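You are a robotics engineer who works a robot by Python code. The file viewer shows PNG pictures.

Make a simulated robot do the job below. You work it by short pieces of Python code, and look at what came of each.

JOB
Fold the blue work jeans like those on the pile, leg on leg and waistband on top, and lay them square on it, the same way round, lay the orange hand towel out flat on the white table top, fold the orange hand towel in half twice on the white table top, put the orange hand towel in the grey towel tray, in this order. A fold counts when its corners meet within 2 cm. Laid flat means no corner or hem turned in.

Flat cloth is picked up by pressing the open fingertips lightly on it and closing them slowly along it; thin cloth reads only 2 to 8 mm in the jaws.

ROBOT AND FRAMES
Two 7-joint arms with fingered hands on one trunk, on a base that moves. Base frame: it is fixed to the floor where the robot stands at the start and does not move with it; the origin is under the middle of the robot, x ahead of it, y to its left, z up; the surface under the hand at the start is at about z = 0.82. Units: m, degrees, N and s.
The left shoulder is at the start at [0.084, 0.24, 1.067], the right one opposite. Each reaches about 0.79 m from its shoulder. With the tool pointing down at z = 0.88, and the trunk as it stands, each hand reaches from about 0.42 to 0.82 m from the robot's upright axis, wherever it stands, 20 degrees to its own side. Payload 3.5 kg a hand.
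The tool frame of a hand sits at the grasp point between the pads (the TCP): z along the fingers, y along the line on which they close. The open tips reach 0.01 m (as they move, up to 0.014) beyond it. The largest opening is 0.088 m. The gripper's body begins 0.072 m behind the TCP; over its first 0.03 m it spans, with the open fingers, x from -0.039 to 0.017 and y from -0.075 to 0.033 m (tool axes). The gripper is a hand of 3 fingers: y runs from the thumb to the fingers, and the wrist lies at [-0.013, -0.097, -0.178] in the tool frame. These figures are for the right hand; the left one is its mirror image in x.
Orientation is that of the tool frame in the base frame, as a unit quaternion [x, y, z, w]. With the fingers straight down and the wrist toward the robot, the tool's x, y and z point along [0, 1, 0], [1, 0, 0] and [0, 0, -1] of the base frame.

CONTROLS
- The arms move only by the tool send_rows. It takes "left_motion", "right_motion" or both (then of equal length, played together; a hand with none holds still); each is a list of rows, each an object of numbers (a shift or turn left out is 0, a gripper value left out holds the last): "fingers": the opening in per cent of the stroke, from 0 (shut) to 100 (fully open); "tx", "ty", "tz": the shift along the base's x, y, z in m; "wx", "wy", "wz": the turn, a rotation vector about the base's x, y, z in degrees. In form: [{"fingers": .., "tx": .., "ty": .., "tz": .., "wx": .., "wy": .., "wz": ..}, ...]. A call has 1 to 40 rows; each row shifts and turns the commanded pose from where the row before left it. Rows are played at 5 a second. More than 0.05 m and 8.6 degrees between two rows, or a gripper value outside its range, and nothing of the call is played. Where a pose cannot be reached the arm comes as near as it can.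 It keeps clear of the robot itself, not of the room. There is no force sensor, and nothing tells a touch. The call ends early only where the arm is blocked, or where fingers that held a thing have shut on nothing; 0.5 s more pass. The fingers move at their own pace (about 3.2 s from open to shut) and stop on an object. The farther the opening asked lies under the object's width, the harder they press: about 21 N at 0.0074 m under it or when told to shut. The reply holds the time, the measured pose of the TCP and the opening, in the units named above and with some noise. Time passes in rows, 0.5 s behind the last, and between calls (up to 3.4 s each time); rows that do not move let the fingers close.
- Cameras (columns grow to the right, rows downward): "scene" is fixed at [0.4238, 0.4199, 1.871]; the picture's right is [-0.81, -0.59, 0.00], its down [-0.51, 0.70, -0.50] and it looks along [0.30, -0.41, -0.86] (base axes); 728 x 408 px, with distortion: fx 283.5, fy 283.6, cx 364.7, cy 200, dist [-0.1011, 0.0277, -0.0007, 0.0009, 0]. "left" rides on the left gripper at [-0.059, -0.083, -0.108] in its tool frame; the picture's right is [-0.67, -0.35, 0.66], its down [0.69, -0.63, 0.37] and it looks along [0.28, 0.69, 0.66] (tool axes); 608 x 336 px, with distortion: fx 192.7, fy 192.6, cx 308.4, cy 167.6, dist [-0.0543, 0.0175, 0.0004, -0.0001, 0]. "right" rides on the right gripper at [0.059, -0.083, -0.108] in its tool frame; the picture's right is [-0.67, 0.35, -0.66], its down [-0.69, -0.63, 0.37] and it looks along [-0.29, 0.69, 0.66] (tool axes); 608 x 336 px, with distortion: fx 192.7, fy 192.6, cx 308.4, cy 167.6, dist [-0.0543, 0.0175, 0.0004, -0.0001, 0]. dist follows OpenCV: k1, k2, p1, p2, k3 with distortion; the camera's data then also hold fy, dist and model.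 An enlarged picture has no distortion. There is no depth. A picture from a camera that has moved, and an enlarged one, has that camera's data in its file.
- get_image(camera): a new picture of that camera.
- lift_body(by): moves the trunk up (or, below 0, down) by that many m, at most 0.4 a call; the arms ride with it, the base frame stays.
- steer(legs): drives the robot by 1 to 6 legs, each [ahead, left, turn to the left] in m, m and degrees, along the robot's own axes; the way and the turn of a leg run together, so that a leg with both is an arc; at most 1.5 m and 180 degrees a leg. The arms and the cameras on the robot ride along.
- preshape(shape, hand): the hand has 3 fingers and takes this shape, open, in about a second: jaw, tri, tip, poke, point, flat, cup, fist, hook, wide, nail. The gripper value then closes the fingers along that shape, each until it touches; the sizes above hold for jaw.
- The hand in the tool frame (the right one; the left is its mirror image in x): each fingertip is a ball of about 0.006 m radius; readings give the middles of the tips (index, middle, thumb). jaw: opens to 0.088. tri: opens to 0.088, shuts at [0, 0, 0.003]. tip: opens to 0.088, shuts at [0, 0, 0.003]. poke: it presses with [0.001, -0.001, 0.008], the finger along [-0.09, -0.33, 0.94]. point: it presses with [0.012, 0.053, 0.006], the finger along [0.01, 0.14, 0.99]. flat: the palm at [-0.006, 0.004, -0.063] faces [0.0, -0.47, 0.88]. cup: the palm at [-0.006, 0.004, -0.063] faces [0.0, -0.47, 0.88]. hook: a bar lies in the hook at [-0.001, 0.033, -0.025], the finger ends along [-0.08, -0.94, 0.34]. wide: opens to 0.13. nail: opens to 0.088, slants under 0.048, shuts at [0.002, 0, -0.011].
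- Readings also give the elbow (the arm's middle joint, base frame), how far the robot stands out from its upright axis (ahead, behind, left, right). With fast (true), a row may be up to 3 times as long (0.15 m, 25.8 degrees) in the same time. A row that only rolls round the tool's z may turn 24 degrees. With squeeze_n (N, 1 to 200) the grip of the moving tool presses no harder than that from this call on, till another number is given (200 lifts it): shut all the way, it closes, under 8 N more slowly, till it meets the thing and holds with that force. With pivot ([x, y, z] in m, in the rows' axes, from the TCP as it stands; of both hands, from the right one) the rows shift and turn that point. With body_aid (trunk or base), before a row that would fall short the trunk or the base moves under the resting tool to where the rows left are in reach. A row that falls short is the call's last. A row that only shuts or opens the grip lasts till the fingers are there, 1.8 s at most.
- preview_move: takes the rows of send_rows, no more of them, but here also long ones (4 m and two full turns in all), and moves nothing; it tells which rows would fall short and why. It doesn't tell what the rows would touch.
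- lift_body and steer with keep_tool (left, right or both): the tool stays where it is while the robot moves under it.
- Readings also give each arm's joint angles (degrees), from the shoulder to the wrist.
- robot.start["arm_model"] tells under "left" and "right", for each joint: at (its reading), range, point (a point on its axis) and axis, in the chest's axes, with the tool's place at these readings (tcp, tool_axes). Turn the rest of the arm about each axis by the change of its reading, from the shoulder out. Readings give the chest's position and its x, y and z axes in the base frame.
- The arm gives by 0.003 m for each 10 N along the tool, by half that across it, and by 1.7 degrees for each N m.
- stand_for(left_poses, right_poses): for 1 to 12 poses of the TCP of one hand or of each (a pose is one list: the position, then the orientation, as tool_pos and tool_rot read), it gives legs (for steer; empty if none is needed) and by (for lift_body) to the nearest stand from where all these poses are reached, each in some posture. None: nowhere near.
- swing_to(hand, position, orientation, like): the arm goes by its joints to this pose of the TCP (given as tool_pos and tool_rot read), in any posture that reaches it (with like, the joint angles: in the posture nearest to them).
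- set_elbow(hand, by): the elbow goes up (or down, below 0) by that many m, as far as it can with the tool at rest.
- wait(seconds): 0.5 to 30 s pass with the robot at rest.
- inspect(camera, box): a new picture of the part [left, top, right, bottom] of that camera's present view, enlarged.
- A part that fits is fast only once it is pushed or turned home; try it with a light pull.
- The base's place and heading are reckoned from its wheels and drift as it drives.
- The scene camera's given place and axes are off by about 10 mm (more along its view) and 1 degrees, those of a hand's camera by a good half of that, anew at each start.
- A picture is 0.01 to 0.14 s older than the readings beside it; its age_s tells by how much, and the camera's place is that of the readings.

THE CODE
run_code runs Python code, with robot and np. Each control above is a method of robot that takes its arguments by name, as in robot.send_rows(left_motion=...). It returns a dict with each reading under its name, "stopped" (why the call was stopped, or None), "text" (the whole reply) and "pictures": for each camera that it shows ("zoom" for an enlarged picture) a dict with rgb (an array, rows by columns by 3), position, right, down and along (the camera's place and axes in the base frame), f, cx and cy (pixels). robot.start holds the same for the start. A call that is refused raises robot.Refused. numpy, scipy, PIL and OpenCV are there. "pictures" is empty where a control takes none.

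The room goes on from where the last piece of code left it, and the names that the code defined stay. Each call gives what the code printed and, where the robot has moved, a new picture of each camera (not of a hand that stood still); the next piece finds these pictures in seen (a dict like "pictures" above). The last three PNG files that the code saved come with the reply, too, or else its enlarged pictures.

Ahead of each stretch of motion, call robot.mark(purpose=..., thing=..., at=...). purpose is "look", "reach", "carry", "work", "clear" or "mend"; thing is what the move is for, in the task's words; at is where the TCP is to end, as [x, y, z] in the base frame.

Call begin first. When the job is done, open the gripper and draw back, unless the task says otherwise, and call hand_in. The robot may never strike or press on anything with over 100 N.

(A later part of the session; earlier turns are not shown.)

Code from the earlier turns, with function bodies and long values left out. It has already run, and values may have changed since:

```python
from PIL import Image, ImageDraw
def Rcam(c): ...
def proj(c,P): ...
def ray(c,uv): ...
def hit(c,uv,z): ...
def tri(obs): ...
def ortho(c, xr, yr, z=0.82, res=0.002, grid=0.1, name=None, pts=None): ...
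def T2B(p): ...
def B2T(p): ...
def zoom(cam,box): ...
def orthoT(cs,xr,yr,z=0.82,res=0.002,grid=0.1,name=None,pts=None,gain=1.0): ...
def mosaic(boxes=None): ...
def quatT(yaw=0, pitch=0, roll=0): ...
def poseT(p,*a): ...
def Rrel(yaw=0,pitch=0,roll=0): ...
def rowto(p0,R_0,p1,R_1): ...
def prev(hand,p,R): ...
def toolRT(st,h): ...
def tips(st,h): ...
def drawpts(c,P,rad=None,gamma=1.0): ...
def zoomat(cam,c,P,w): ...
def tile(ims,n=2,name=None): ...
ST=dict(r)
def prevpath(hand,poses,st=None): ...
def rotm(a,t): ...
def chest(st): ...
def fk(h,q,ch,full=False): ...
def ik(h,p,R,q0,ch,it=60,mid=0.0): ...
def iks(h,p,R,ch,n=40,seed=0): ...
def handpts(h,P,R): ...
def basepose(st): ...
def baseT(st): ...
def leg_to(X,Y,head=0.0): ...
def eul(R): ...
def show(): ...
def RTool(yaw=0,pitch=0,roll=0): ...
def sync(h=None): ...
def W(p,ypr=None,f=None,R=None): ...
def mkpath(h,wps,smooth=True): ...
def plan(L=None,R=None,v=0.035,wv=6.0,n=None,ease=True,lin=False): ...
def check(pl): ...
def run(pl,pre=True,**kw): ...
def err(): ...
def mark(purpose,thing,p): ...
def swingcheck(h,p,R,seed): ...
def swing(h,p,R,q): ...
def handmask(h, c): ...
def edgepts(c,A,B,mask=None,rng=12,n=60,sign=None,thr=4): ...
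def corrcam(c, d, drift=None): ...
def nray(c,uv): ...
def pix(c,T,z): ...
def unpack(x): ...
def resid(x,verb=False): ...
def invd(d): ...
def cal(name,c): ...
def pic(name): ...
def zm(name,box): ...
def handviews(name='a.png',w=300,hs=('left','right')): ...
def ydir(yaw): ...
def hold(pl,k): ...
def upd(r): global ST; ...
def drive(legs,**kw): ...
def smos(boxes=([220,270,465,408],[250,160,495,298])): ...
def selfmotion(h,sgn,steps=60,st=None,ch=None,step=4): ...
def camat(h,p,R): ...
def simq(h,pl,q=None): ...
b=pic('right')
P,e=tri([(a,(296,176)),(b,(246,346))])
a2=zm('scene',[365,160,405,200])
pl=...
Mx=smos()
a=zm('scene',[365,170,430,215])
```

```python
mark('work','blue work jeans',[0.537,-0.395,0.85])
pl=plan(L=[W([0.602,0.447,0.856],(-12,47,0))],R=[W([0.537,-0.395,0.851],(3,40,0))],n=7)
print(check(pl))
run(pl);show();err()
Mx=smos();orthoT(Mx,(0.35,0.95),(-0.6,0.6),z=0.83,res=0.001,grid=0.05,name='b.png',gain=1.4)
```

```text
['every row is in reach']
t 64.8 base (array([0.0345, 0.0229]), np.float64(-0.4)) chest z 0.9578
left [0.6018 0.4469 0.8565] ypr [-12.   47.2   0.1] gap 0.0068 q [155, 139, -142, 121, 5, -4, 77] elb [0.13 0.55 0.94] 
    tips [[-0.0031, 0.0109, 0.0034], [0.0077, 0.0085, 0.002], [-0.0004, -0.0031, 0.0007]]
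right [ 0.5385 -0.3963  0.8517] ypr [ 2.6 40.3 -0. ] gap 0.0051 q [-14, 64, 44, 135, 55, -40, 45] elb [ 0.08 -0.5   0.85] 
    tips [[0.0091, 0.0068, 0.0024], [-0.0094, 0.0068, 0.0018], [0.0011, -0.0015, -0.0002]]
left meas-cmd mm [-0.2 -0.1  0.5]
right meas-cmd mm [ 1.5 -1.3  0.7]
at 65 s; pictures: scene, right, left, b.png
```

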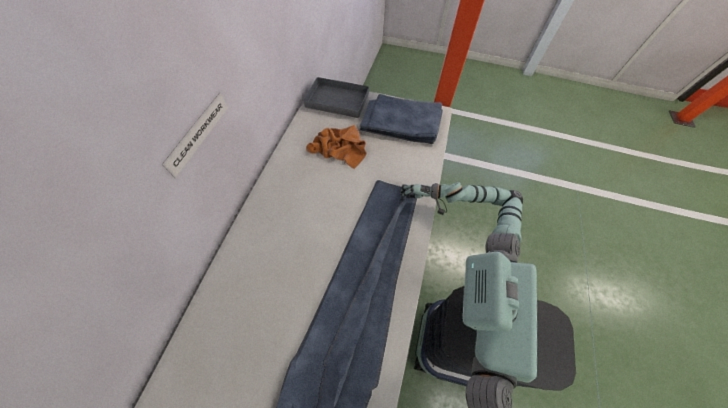

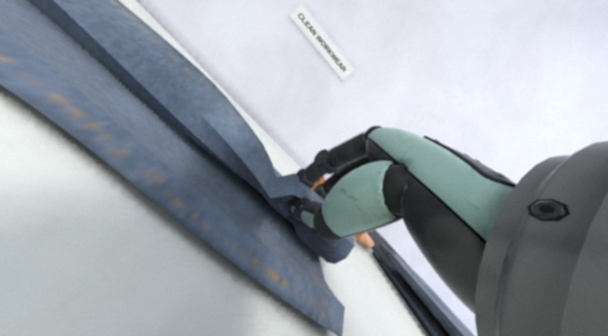

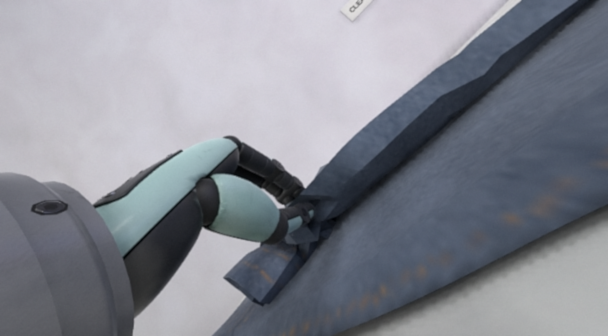

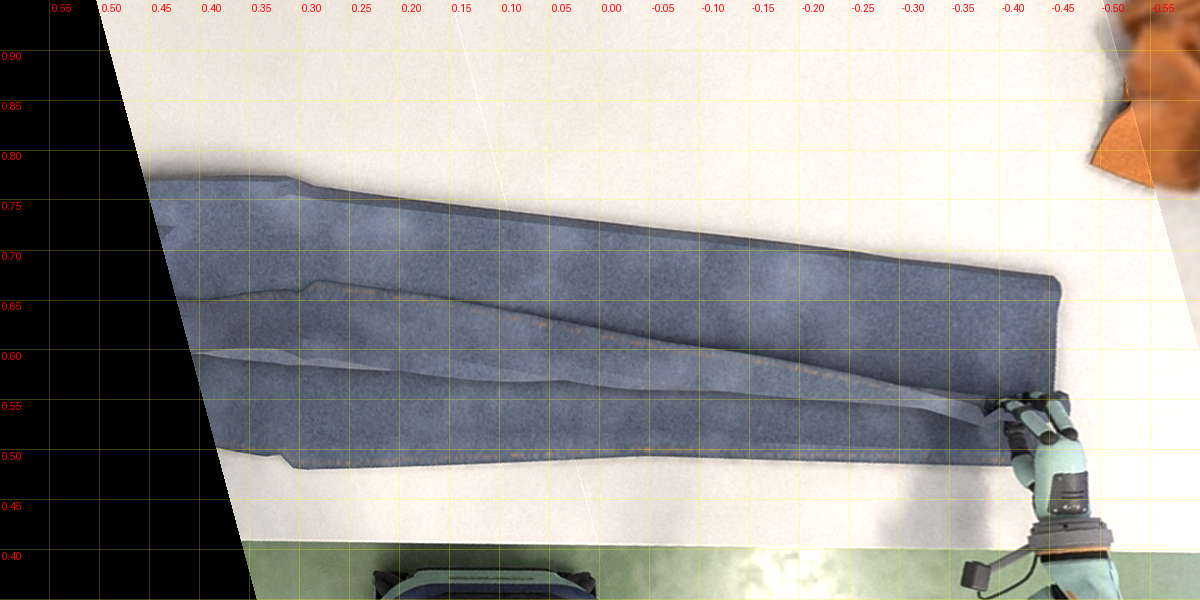

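```python
mark('clear','blue work jeans',[0.50,-0.395,0.92])
pl1=hold(plan(L=[W([0.602,0.447,0.862],None,42)],R=[W([0.537,-0.395,0.858],None,42)],n=7,ease=False),2)
run(pl1);show()
for dx in (0.05,0.03,0.0):
    pl=plan(L=[W([0.602-dx*0.6,0.447,0.885],(-10,42,0),48),W([0.602-dx,0.447,0.93],(-6,28,0),55)],R=[W([0.51,-0.395,0.88],(3,36,0),48),W([0.495,-0.395,0.93],(3,22,0),55)],v=0.02)
    print(dx,check(pl))
Mx=smos();orthoT(Mx,(0.35,0.95),(-0.6,0.6),z=0.83,res=0.001,grid=0.05,name='b.png',gain=1.4)
```

```text
t 66.7 base (array([0.0345, 0.0229]), np.float64(-0.4)) chest z 0.9578
left [0.6022 0.4471 0.8623] ypr [-12.1  47.1   0. ] gap 0.0344 q [154, 138, -140, 121, 6, -4, 77] elb [0.13 0.55 0.94] 
    tips [[-0.0058, 0.0243, 0.0038], [0.0097, 0.0241, 0.003], [0.0005, -0.0245, 0.0034]]
right [ 0.5388 -0.3962  0.8586] ypr [ 2.6 40.3 -0. ] gap 0.0352 q [-15, 65, 46, 135, 56, -41, 45] elb [ 0.08 -0.5   0.86] 
    tips [[0.0052, 0.0242, 0.0025], [-0.0088, 0.0247, 0.0038], [0.0, -0.0242, 0.0027]]
0.05 ['every row is in reach']
0.03 ['every row is in reach']
0.0 ['every row is in reach']
at 67 s; pictures: scene, right, left, b.png
```

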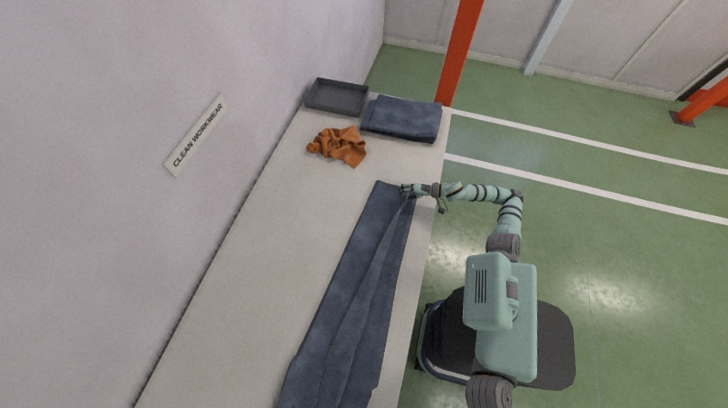

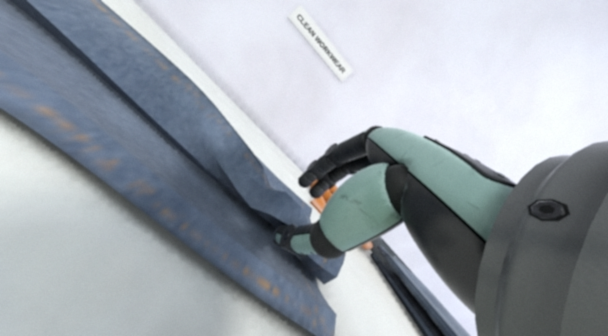

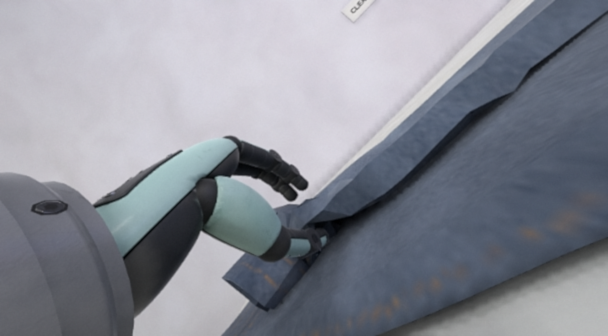

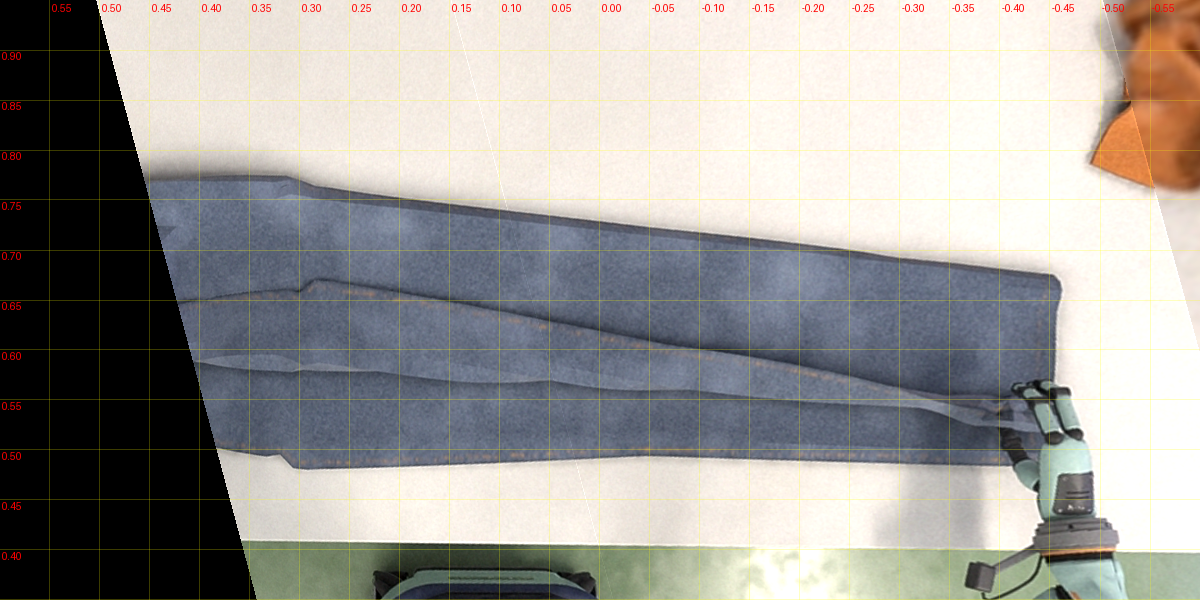

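```python
pl=plan(L=[W([0.565,0.447,0.872],(-10,42,0),45),W([0.545,0.447,0.93],(-6,22,0),55)],R=[W([0.505,-0.395,0.87],(3,36,0),45),W([0.495,-0.395,0.93],(3,18,0),55)],v=0.02)
print(check(pl));run(pl);show()
Mx=smos();orthoT(Mx,(0.35,0.95),(-0.6,0.6),z=0.83,res=0.001,grid=0.05,name='b.png',gain=1.4)
orthoT([pic('left')],(0.35,0.95),(0.1,0.7),z=0.83,res=0.001,grid=0.05,name='a.png',gain=1.3)
```

```text
['every row is in reach']
t 69.5 base (array([0.0345, 0.0229]), np.float64(-0.4)) chest z 0.957
left [0.5452 0.4473 0.9312] ypr [-6.2 22.   0.3] gap 0.0485 q [82, 140, -62, 126, 114, -22, 18] elb [0.11 0.5  1.11] 
    tips [[-0.0055, 0.0305, 0.0032], [0.0088, 0.0297, 0.0029], [-0.0004, -0.0313, 0.0019]]
right [ 0.4964 -0.3971  0.9302] ypr [ 2.7 18.   0.1] gap 0.0483 q [-37, 81, 83, 129, 103, -67, 46] elb [ 0.09 -0.51  0.98] 
    tips [[0.0045, 0.0299, 0.0029], [-0.0088, 0.0308, 0.0037], [0.0005, -0.0308, 0.0026]]
at 69 s; pictures: scene, right, left, b.png, a.png
```

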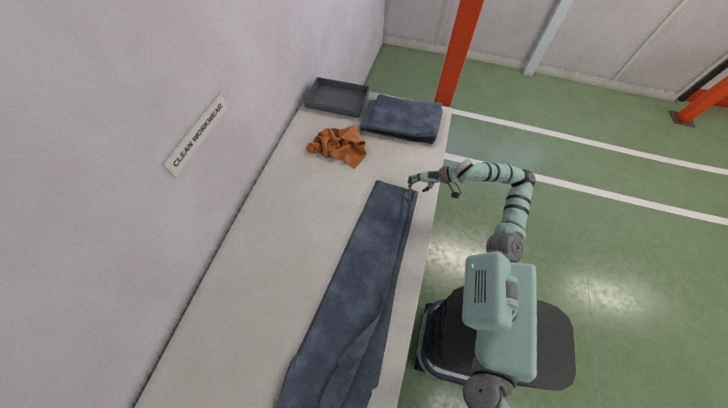

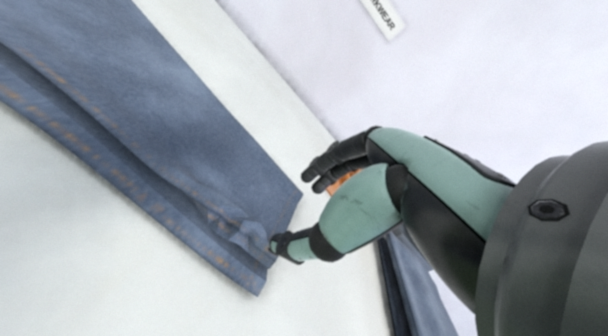

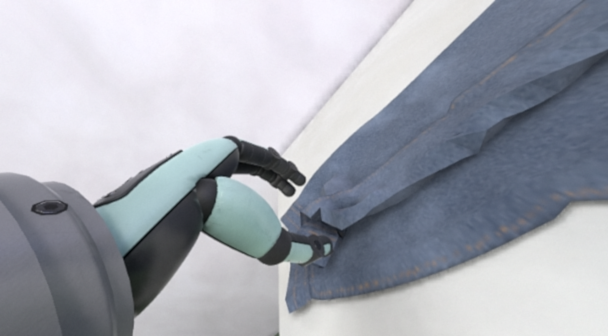

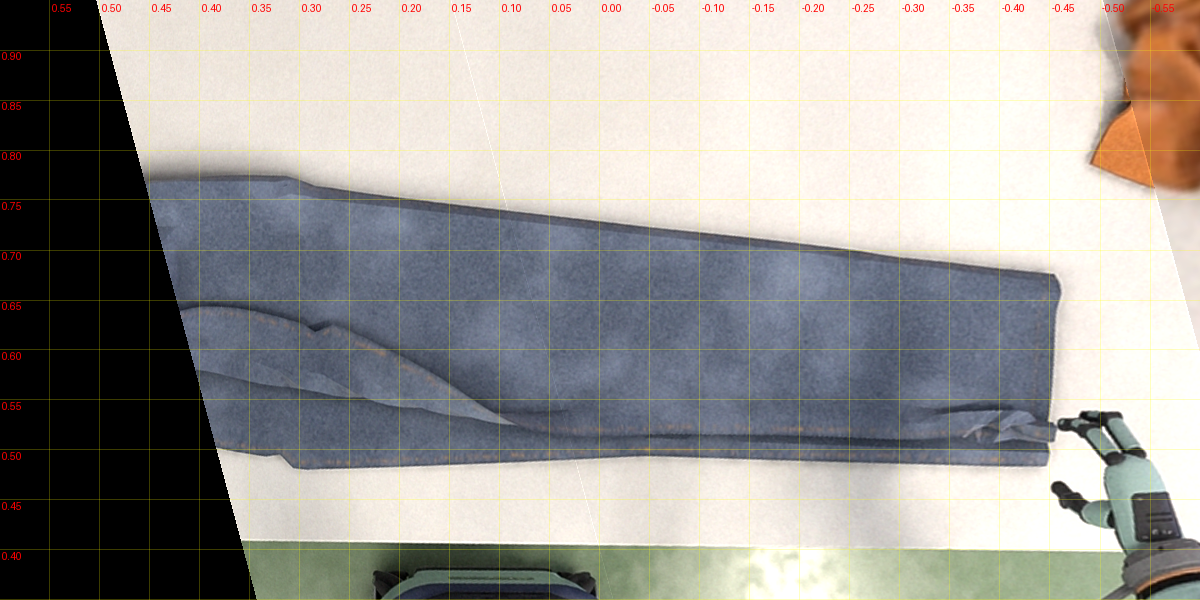

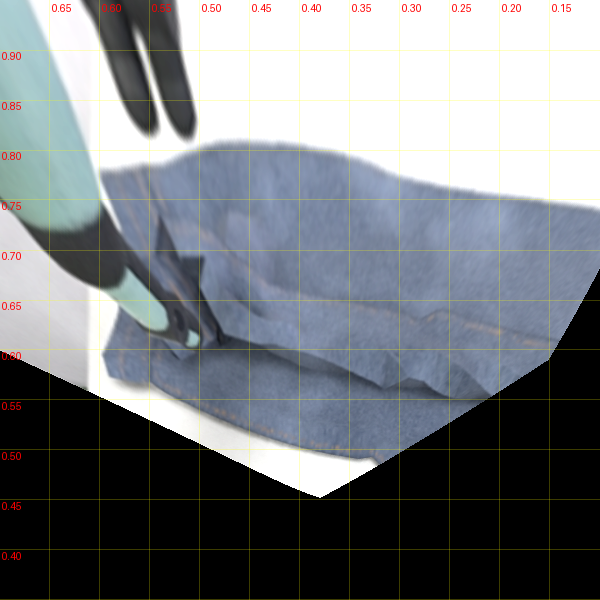

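```python
a=zm('left',[250,170,430,325]);b=zm('right',[140,160,340,310])
drawpts(a,[],gamma=0.65).resize((1216,666),Image.LANCZOS).save('a.png');drawpts(b,[],gamma=0.65).resize((1216,666),Image.LANCZOS).save('b.png')
c=zm('scene',[372,176,428,214]);drawpts(c,[],gamma=0.55).save('c.png')
```

```text
at 69 s; pictures: a.png, b.png, c.png
```

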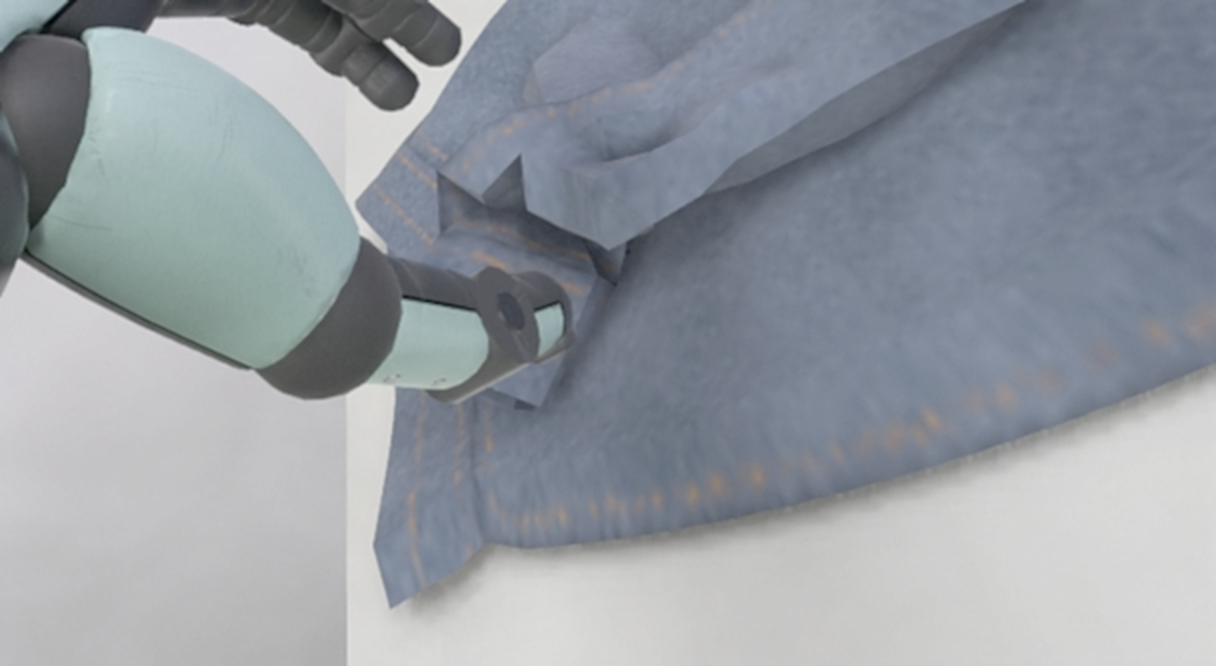

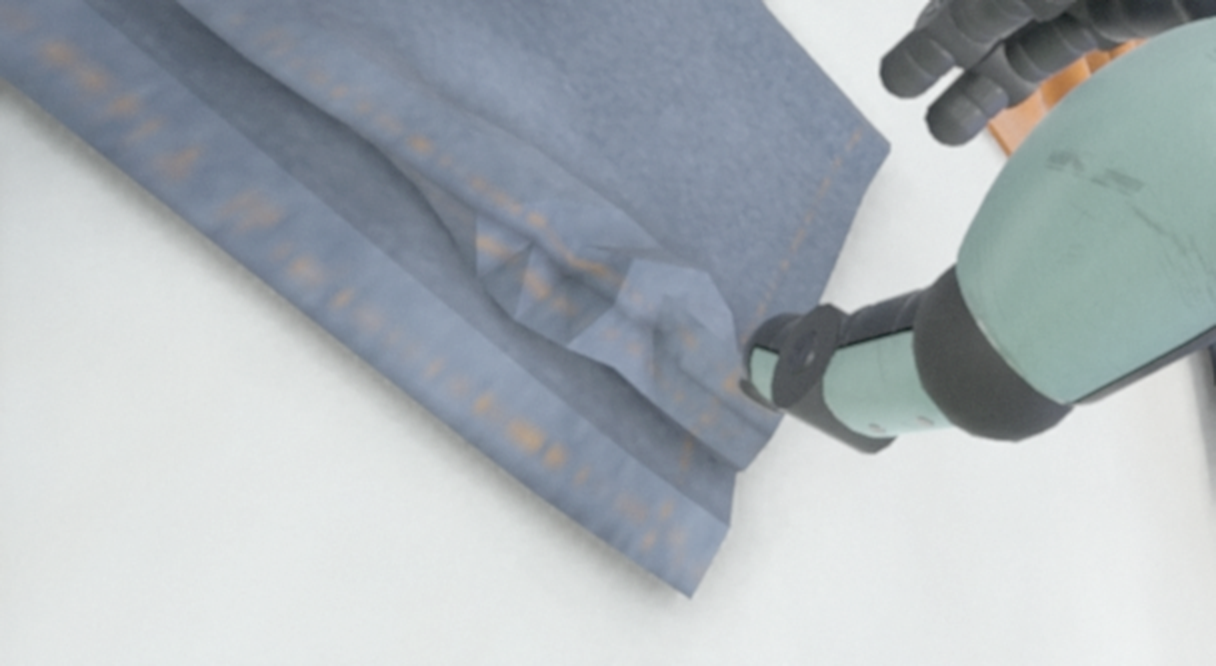

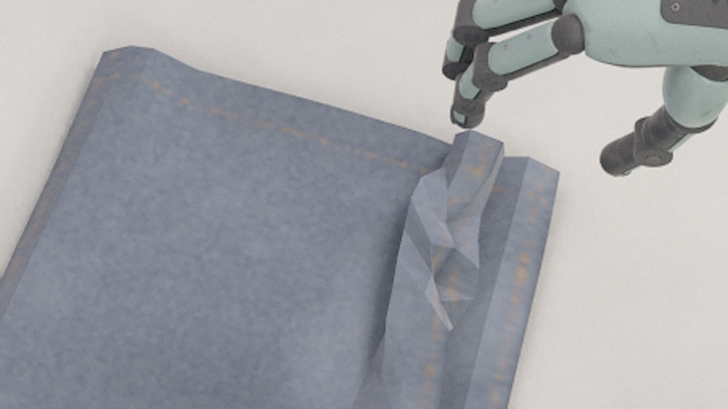

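```python
a=zm('right',[355,225,475,336])
g=(255*(a['rgb']/255.)**0.5);Image.fromarray(np.clip((g-50)*1.5,0,255).astype(np.uint8)).resize((1216,666),Image.LANCZOS).save('a.png')
acc=np.mean([zoom('scene',[400,122,450,150])['rgb'].astype(float) for i in range(8)],0)
g=255*(acc/255.)**0.5;Image.fromarray(np.clip((g-30)*1.9,0,255).astype(np.uint8)).resize((1456,818),Image.LANCZOS).save('b.png')
acc=np.mean([zoom('scene',[355,115,405,143])['rgb'].astype(float) for i in range(8)],0)
g=255*(acc/255.)**0.5;Image.fromarray(np.clip((g-30)*1.9,0,255).astype(np.uint8)).resize((1456,818),Image.LANCZOS).save('c.png')
```

```text
at 69 s; pictures: a.png, b.png, c.png
```

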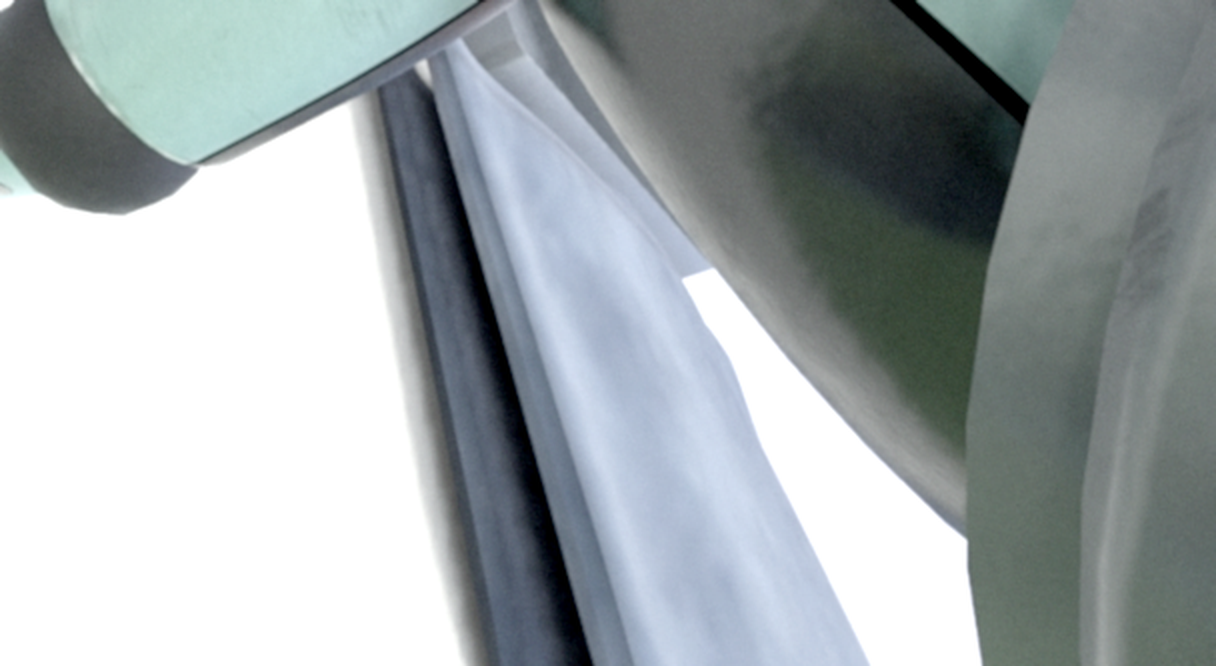

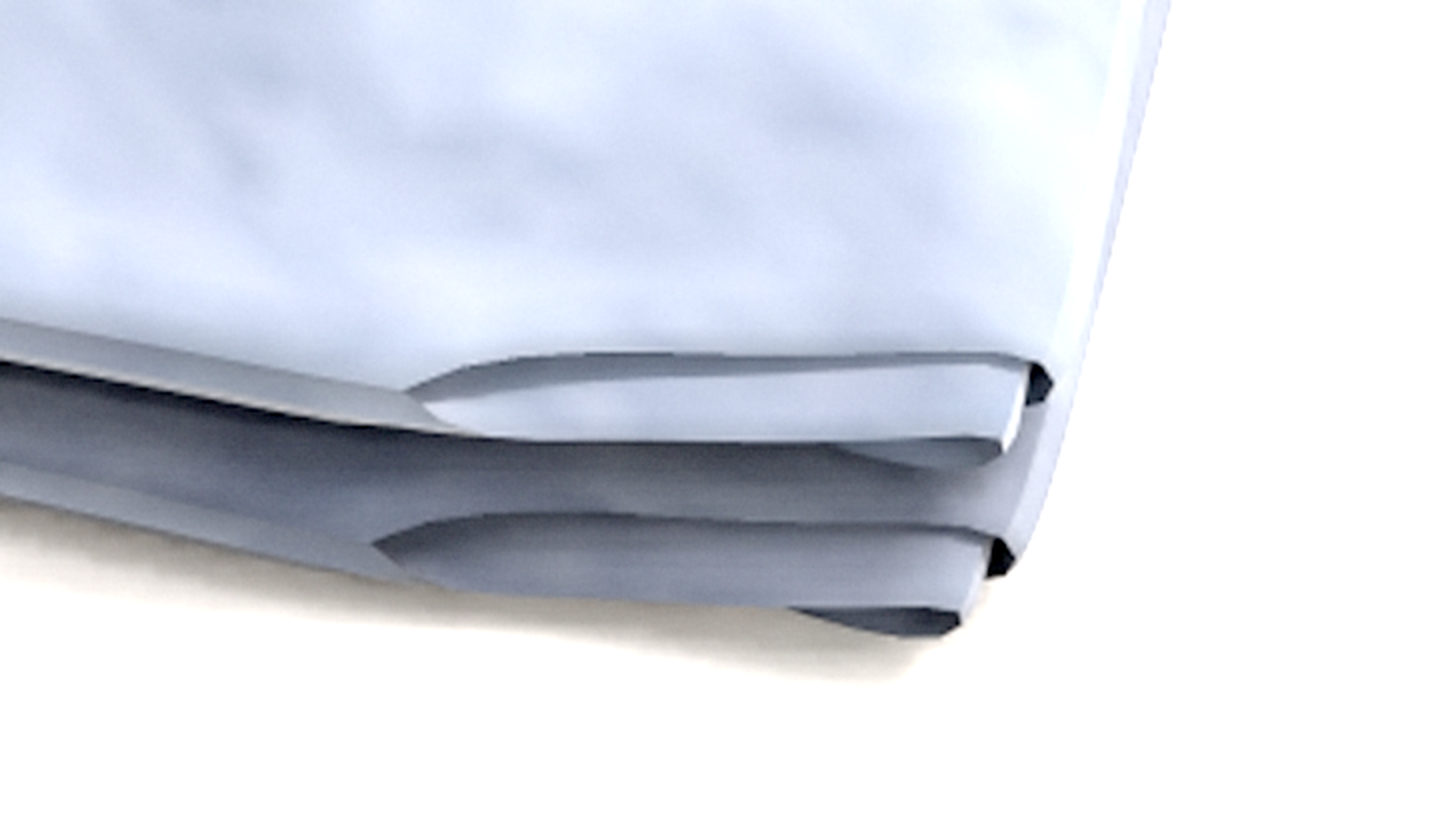

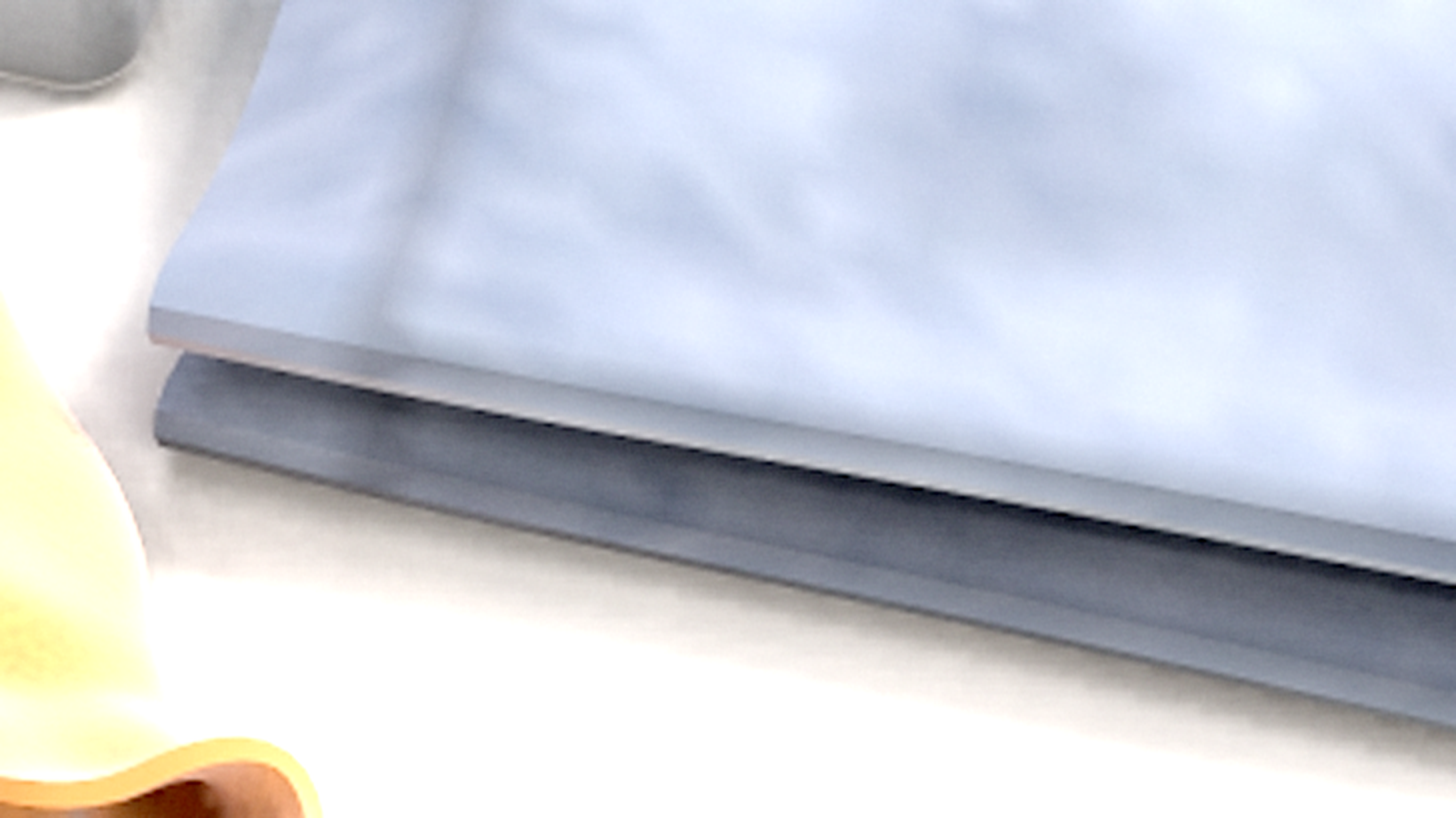

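```python
mark('mend','blue work jeans',[0.66,0.36,0.93])
r=upd(robot.lift_body(by=0.13,keep_tool='both'));show();err();print(ST['trunk travel left (down, up)'],ST['chest position'])
pl=plan(L=[W([0.60,0.42,0.94],(0,8,0),75),W([0.635,0.37,0.925],(0,0,0),100)],v=0.02)
print(check(pl))
for o in simq('left',pl)[::2]: print(o)
```

```text
t 72.0 base (array([0.0345, 0.0229]), np.float64(-0.4)) chest z 1.1057
left [0.5455 0.4473 0.9301] ypr [-6.3 22.   0.1] gap 0.0485 q [79, 112, -92, 119, 21, -17, 92] elb [0.15 0.55 1.2 ] 
    tips [[-0.0055, 0.0305, 0.0032], [0.0088, 0.0297, 0.0029], [-0.0004, -0.0313, 0.0019]]
right [ 0.497  -0.3963  0.9295] ypr [ 2.7 18.   0.1] gap 0.0483 q [-34, 96, 31, 123, 56, -34, 63] elb [ 0.09 -0.52  1.14] 
    tips [[0.0045, 0.0299, 0.0029], [-0.0088, 0.0308, 0.0037], [0.0005, -0.0308, 0.0026]]
left meas-cmd mm [0.5 0.3 0.1]
right meas-cmd mm [ 2.  -1.3 -0.5]
[-0.188, 0.266] [0.0514, 0.0441, 1.1057]
['every row is in reach']
(array([ 79., 110., -91., 118.,  33., -19.,  82.]), array([0.15, 0.55, 1.19]), np.float64(0.217), np.float64(0.0001))
(array([ 85., 103., -90., 112.,  65., -31.,  62.]), array([0.19, 0.54, 1.19]), np.float64(0.236), np.float64(0.0001))
(array([ 90.,  95., -89., 105.,  80., -43.,  59.]), array([0.23, 0.53, 1.18]), np.float64(0.248), np.float64(0.0))
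(array([ 93.,  88., -90., 100.,  86., -50.,  59.]), array([0.27, 0.51, 1.18]), np.float64(0.246), np.float64(0.0))
(array([ 93.,  83., -90.,  97.,  88., -53.,  60.]), array([0.29, 0.5 , 1.17]), np.float64(0.242), np.float64(0.0001))
at 72 s; pictures: scene
```

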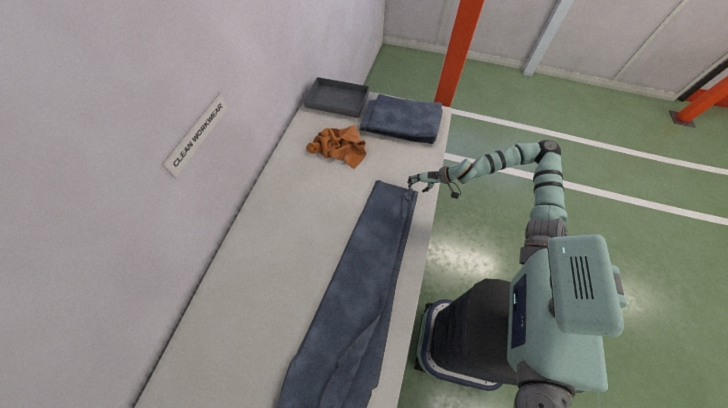

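```python
LA=pic('left');LAz=zm('left',[250,170,430,325])
run(pl);show()
LB=pic('left');LBz=zm('left',[200,150,480,336])
drawpts(LBz,[],gamma=0.65).resize((1216,666),Image.LANCZOS).save('a.png')
Mx=smos();orthoT(Mx,(0.35,0.95),(-0.6,0.6),z=0.83,res=0.001,grid=0.05,name='b.png',gain=1.4)
orthoT([LB,LBz],(0.45,0.85),(0.2,0.7),z=0.835,res=0.0007,grid=0.05,name='c.png',gain=1.3)
```

```text
t 74.1 base (array([0.0345, 0.0229]), np.float64(-0.4)) chest z 1.1081
left [0.6349 0.3695 0.9259] ypr [-0.2 -0.  -0.2] gap 0.0844 q [94, 84, -90, 98, 88, -52, 60] elb [0.29 0.51 1.18] 
    tips [[-0.0056, 0.0494, 0.0028], [0.0102, 0.0492, 0.0042], [-0.0002, -0.0505, 0.0012]]
right [ 0.497  -0.3964  0.9301] ypr [ 2.7 18.   0.1] gap 0.0483 q [-33, 96, 30, 123, 55, -34, 63] elb [ 0.09 -0.52  1.15] 
    tips [[0.0045, 0.0299, 0.0029], [-0.0088, 0.0308, 0.0037], [0.0005, -0.0308, 0.0026]]
at 74 s; pictures: scene, left, a.png, b.png, c.png
```

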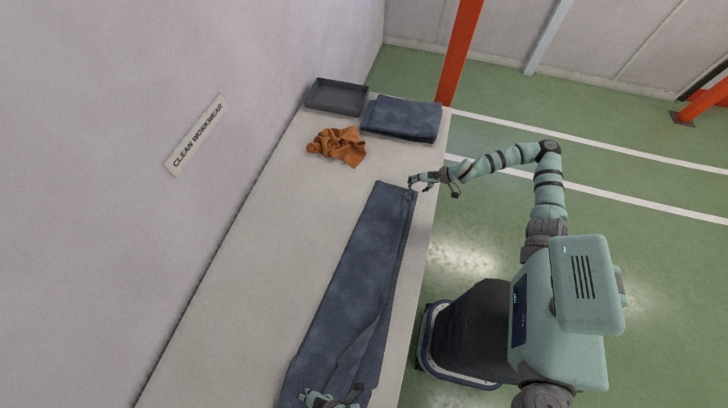

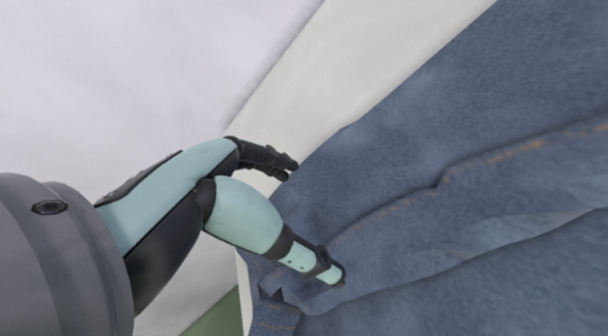

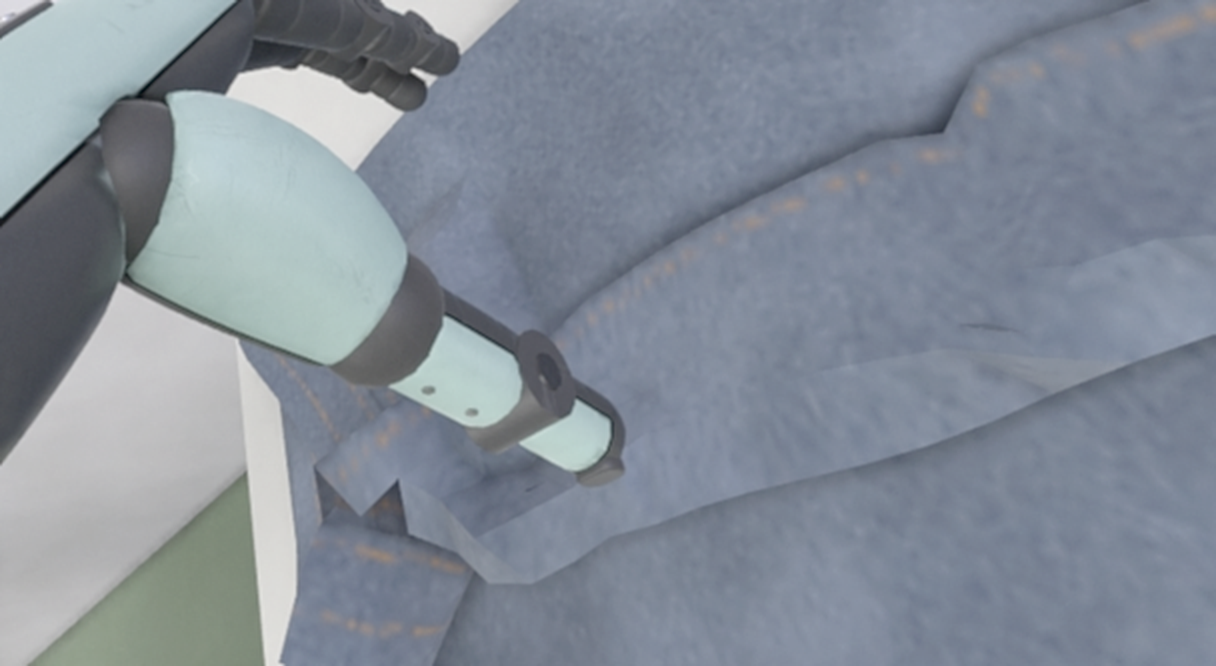

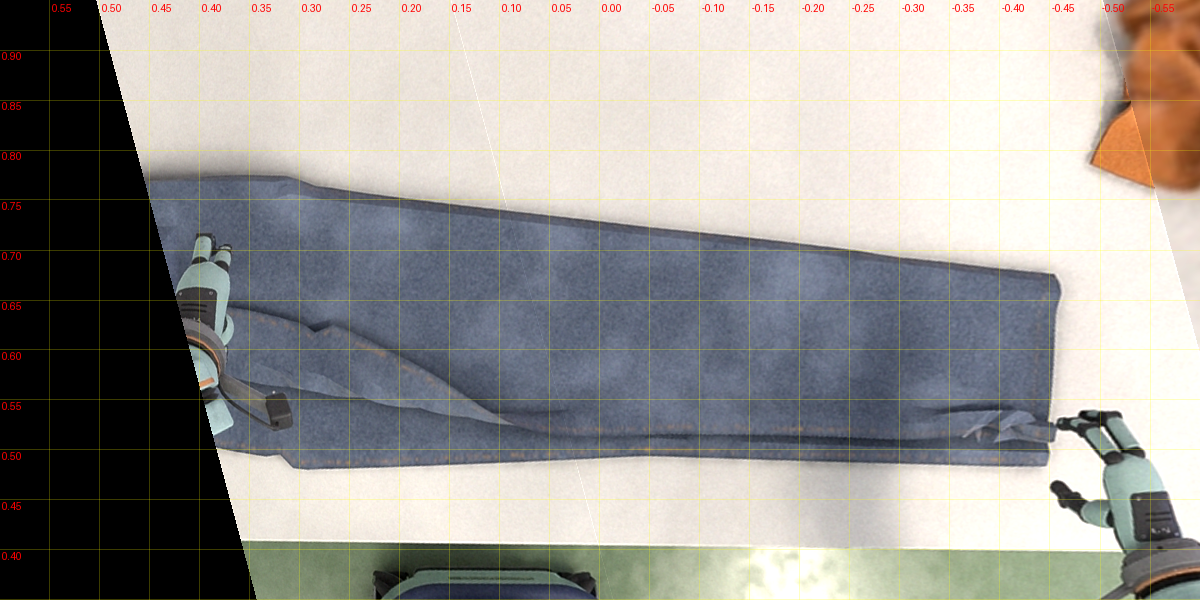

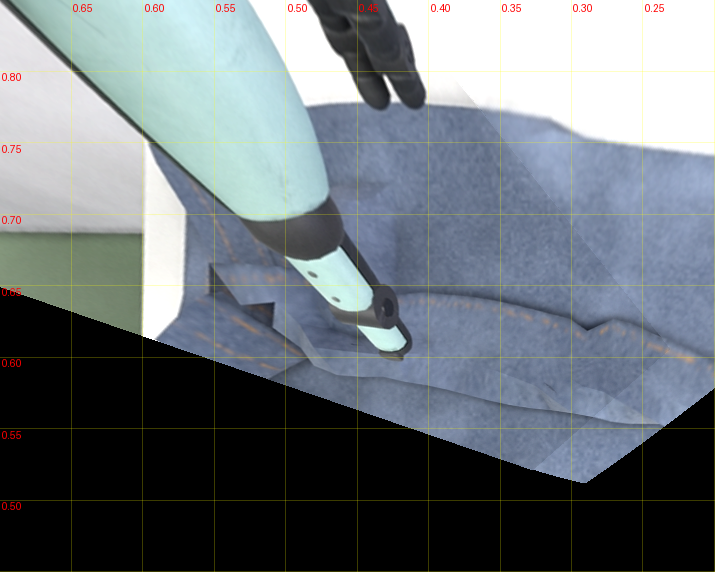

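```python
def tcp_for(tip,ypr,off=(0,0.049,0.0035)):
    return np.array(tip)-B2T(RTool(*ypr)@np.array(off))
ypr=(-5,-20,0)
pl=plan(L=[W(tcp_for([0.675,0.405,0.87],ypr),ypr),W(tcp_for([0.662,0.41,0.836],ypr)),W(tcp_for([0.63,0.412,0.835],ypr)),W(tcp_for([0.575,0.418,0.838],ypr))],v=0.016)
print(check(pl));mark('mend','blue work jeans',tcp_for([0.575,0.418,0.838],ypr))
run(pl);show();err()
def lookL(xr=(0.42,0.85),yr=(0.15,0.7),z=0.832):
    global LB,LBz
    LB=pic('left');LBz=zm('left',[200,150,480,336])
    drawpts(LBz,[],gamma=0.65).resize((1216,666),Image.LANCZOS).save('a.png')
    orthoT([LB,LBz],xr,yr,z=z,res=0.0007,grid=0.05,name='c.png',gain=1.3)
def lookS(z=0.83,yr=(-0.6,0.6),xr=(0.35,0.95)):
    global Mx
    Mx=smos();orthoT(Mx,xr,yr,z=z,res=0.001,grid=0.05,name='b.png',gain=1.4)
lookL();lookS()
```

```text
['every row is in reach']
t 77.3 base (array([0.0345, 0.0229]), np.float64(-0.4)) chest z 1.1096
left [0.5302 0.4221 0.8591] ypr [ -5.  -19.9   0. ] gap 0.0844 q [87, 91, -94, 101, 107, -59, 41] elb [0.25 0.53 1.17] 
    tips [[-0.0056, 0.0494, 0.0028], [0.0103, 0.0504, 0.0033], [-0.0002, -0.0505, 0.0012]]
right [ 0.497  -0.3963  0.9303] ypr [ 2.7 18.   0.1] gap 0.0483 q [-33, 96, 29, 123, 54, -34, 64] elb [ 0.09 -0.52  1.15] 
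    tips [[0.0045, 0.0299, 0.0029], [-0.0088, 0.0308, 0.0037], [0.0005, -0.0308, 0.0026]]
left meas-cmd mm [-0.2  0.2  1.1]
right meas-cmd mm [ 2.  -1.3  0.3]
at 77 s; pictures: scene, left, a.png, c.png, b.png
```

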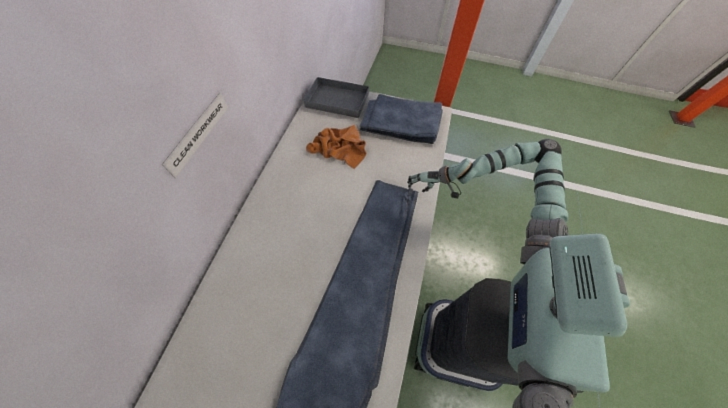

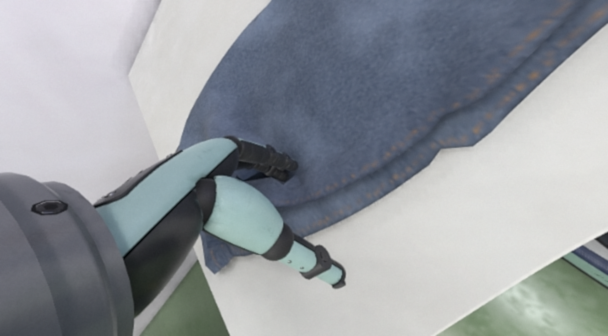

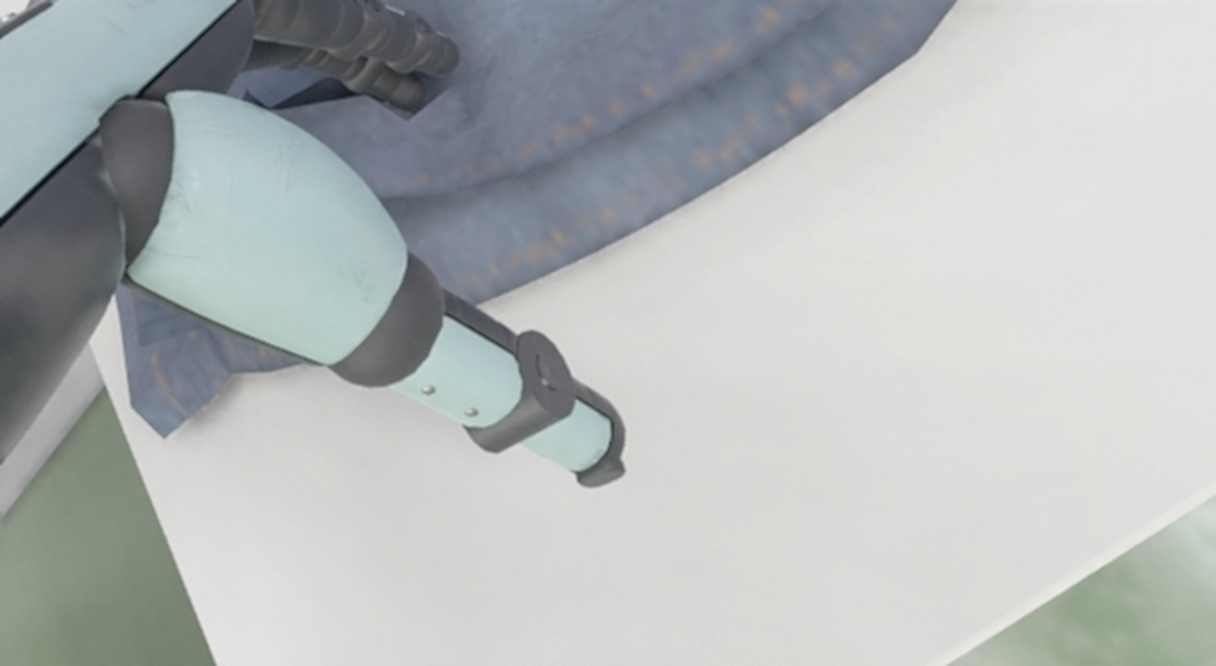

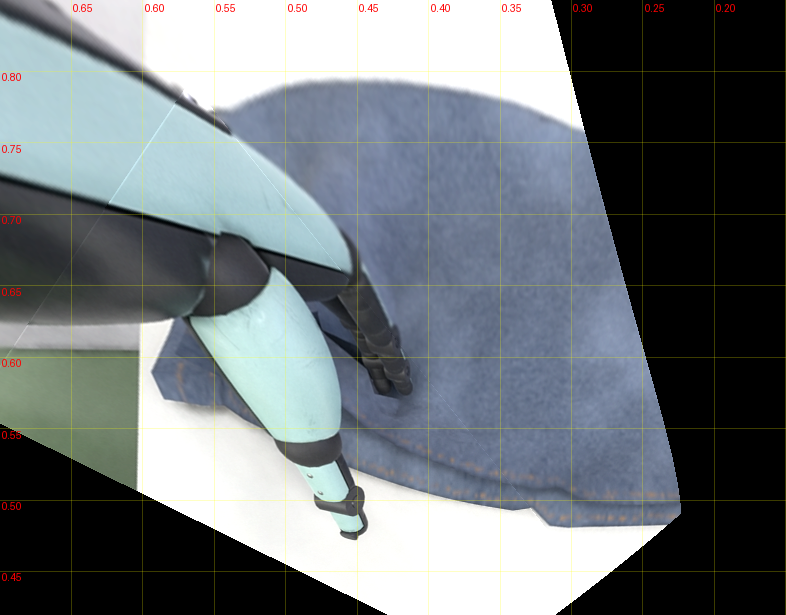

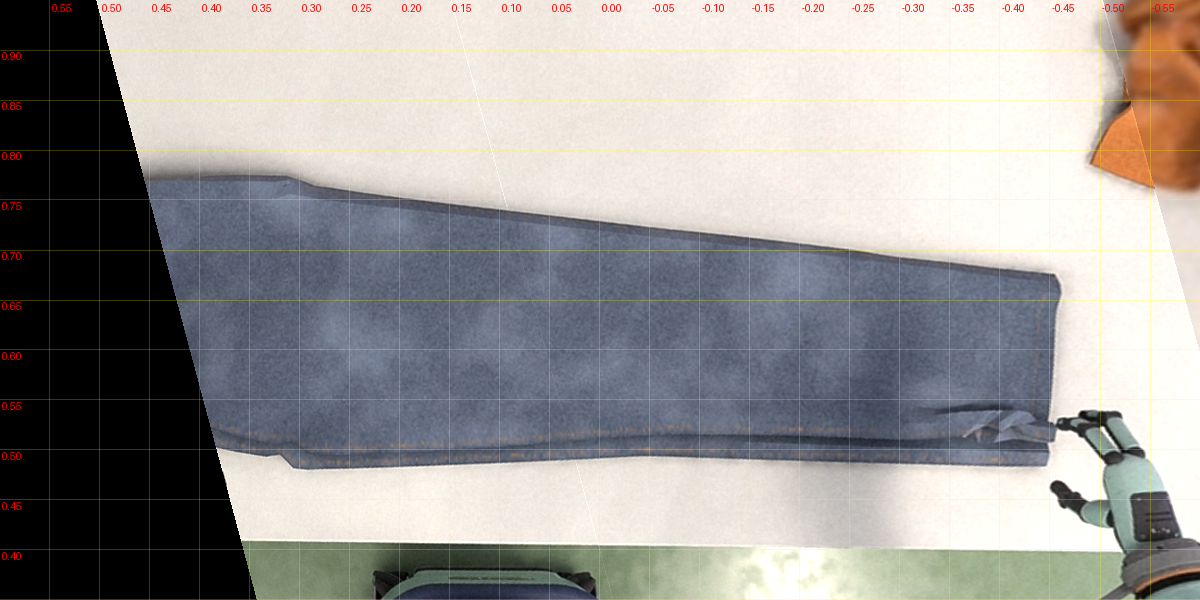

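```python
mark('mend','blue work jeans',[0.57,0.58,0.93])
pl=plan(L=[W([0.53,0.44,0.895],(-5,-15,0),90),W([0.575,0.575,0.925],(-5,-5,0),60)],v=0.03)
print(check(pl));run(pl);show()
lookL(yr=(0.3,0.7))
```

```text
['every row is in reach']
t 79.8 base (array([0.0345, 0.0229]), np.float64(-0.4)) chest z 1.1097
left [0.5746 0.5751 0.9258] ypr [-4.7 -4.9 -0.1] gap 0.0526 q [81, 97, -86, 76, 130, -51, -1] elb [0.22 0.54 1.18] 
    tips [[-0.0047, 0.0309, 0.004], [0.009, 0.0321, 0.0029], [-0.0003, -0.032, 0.003]]
right [ 0.4967 -0.3963  0.9308] ypr [ 2.6 18.2  0.1] gap 0.0483 q [-33, 96, 30, 123, 55, -34, 64] elb [ 0.09 -0.52  1.15] 
    tips [[0.0045, 0.0299, 0.0029], [-0.0088, 0.0308, 0.0037], [0.0005, -0.0308, 0.0026]]
at 80 s; pictures: scene, left, a.png, c.png
```

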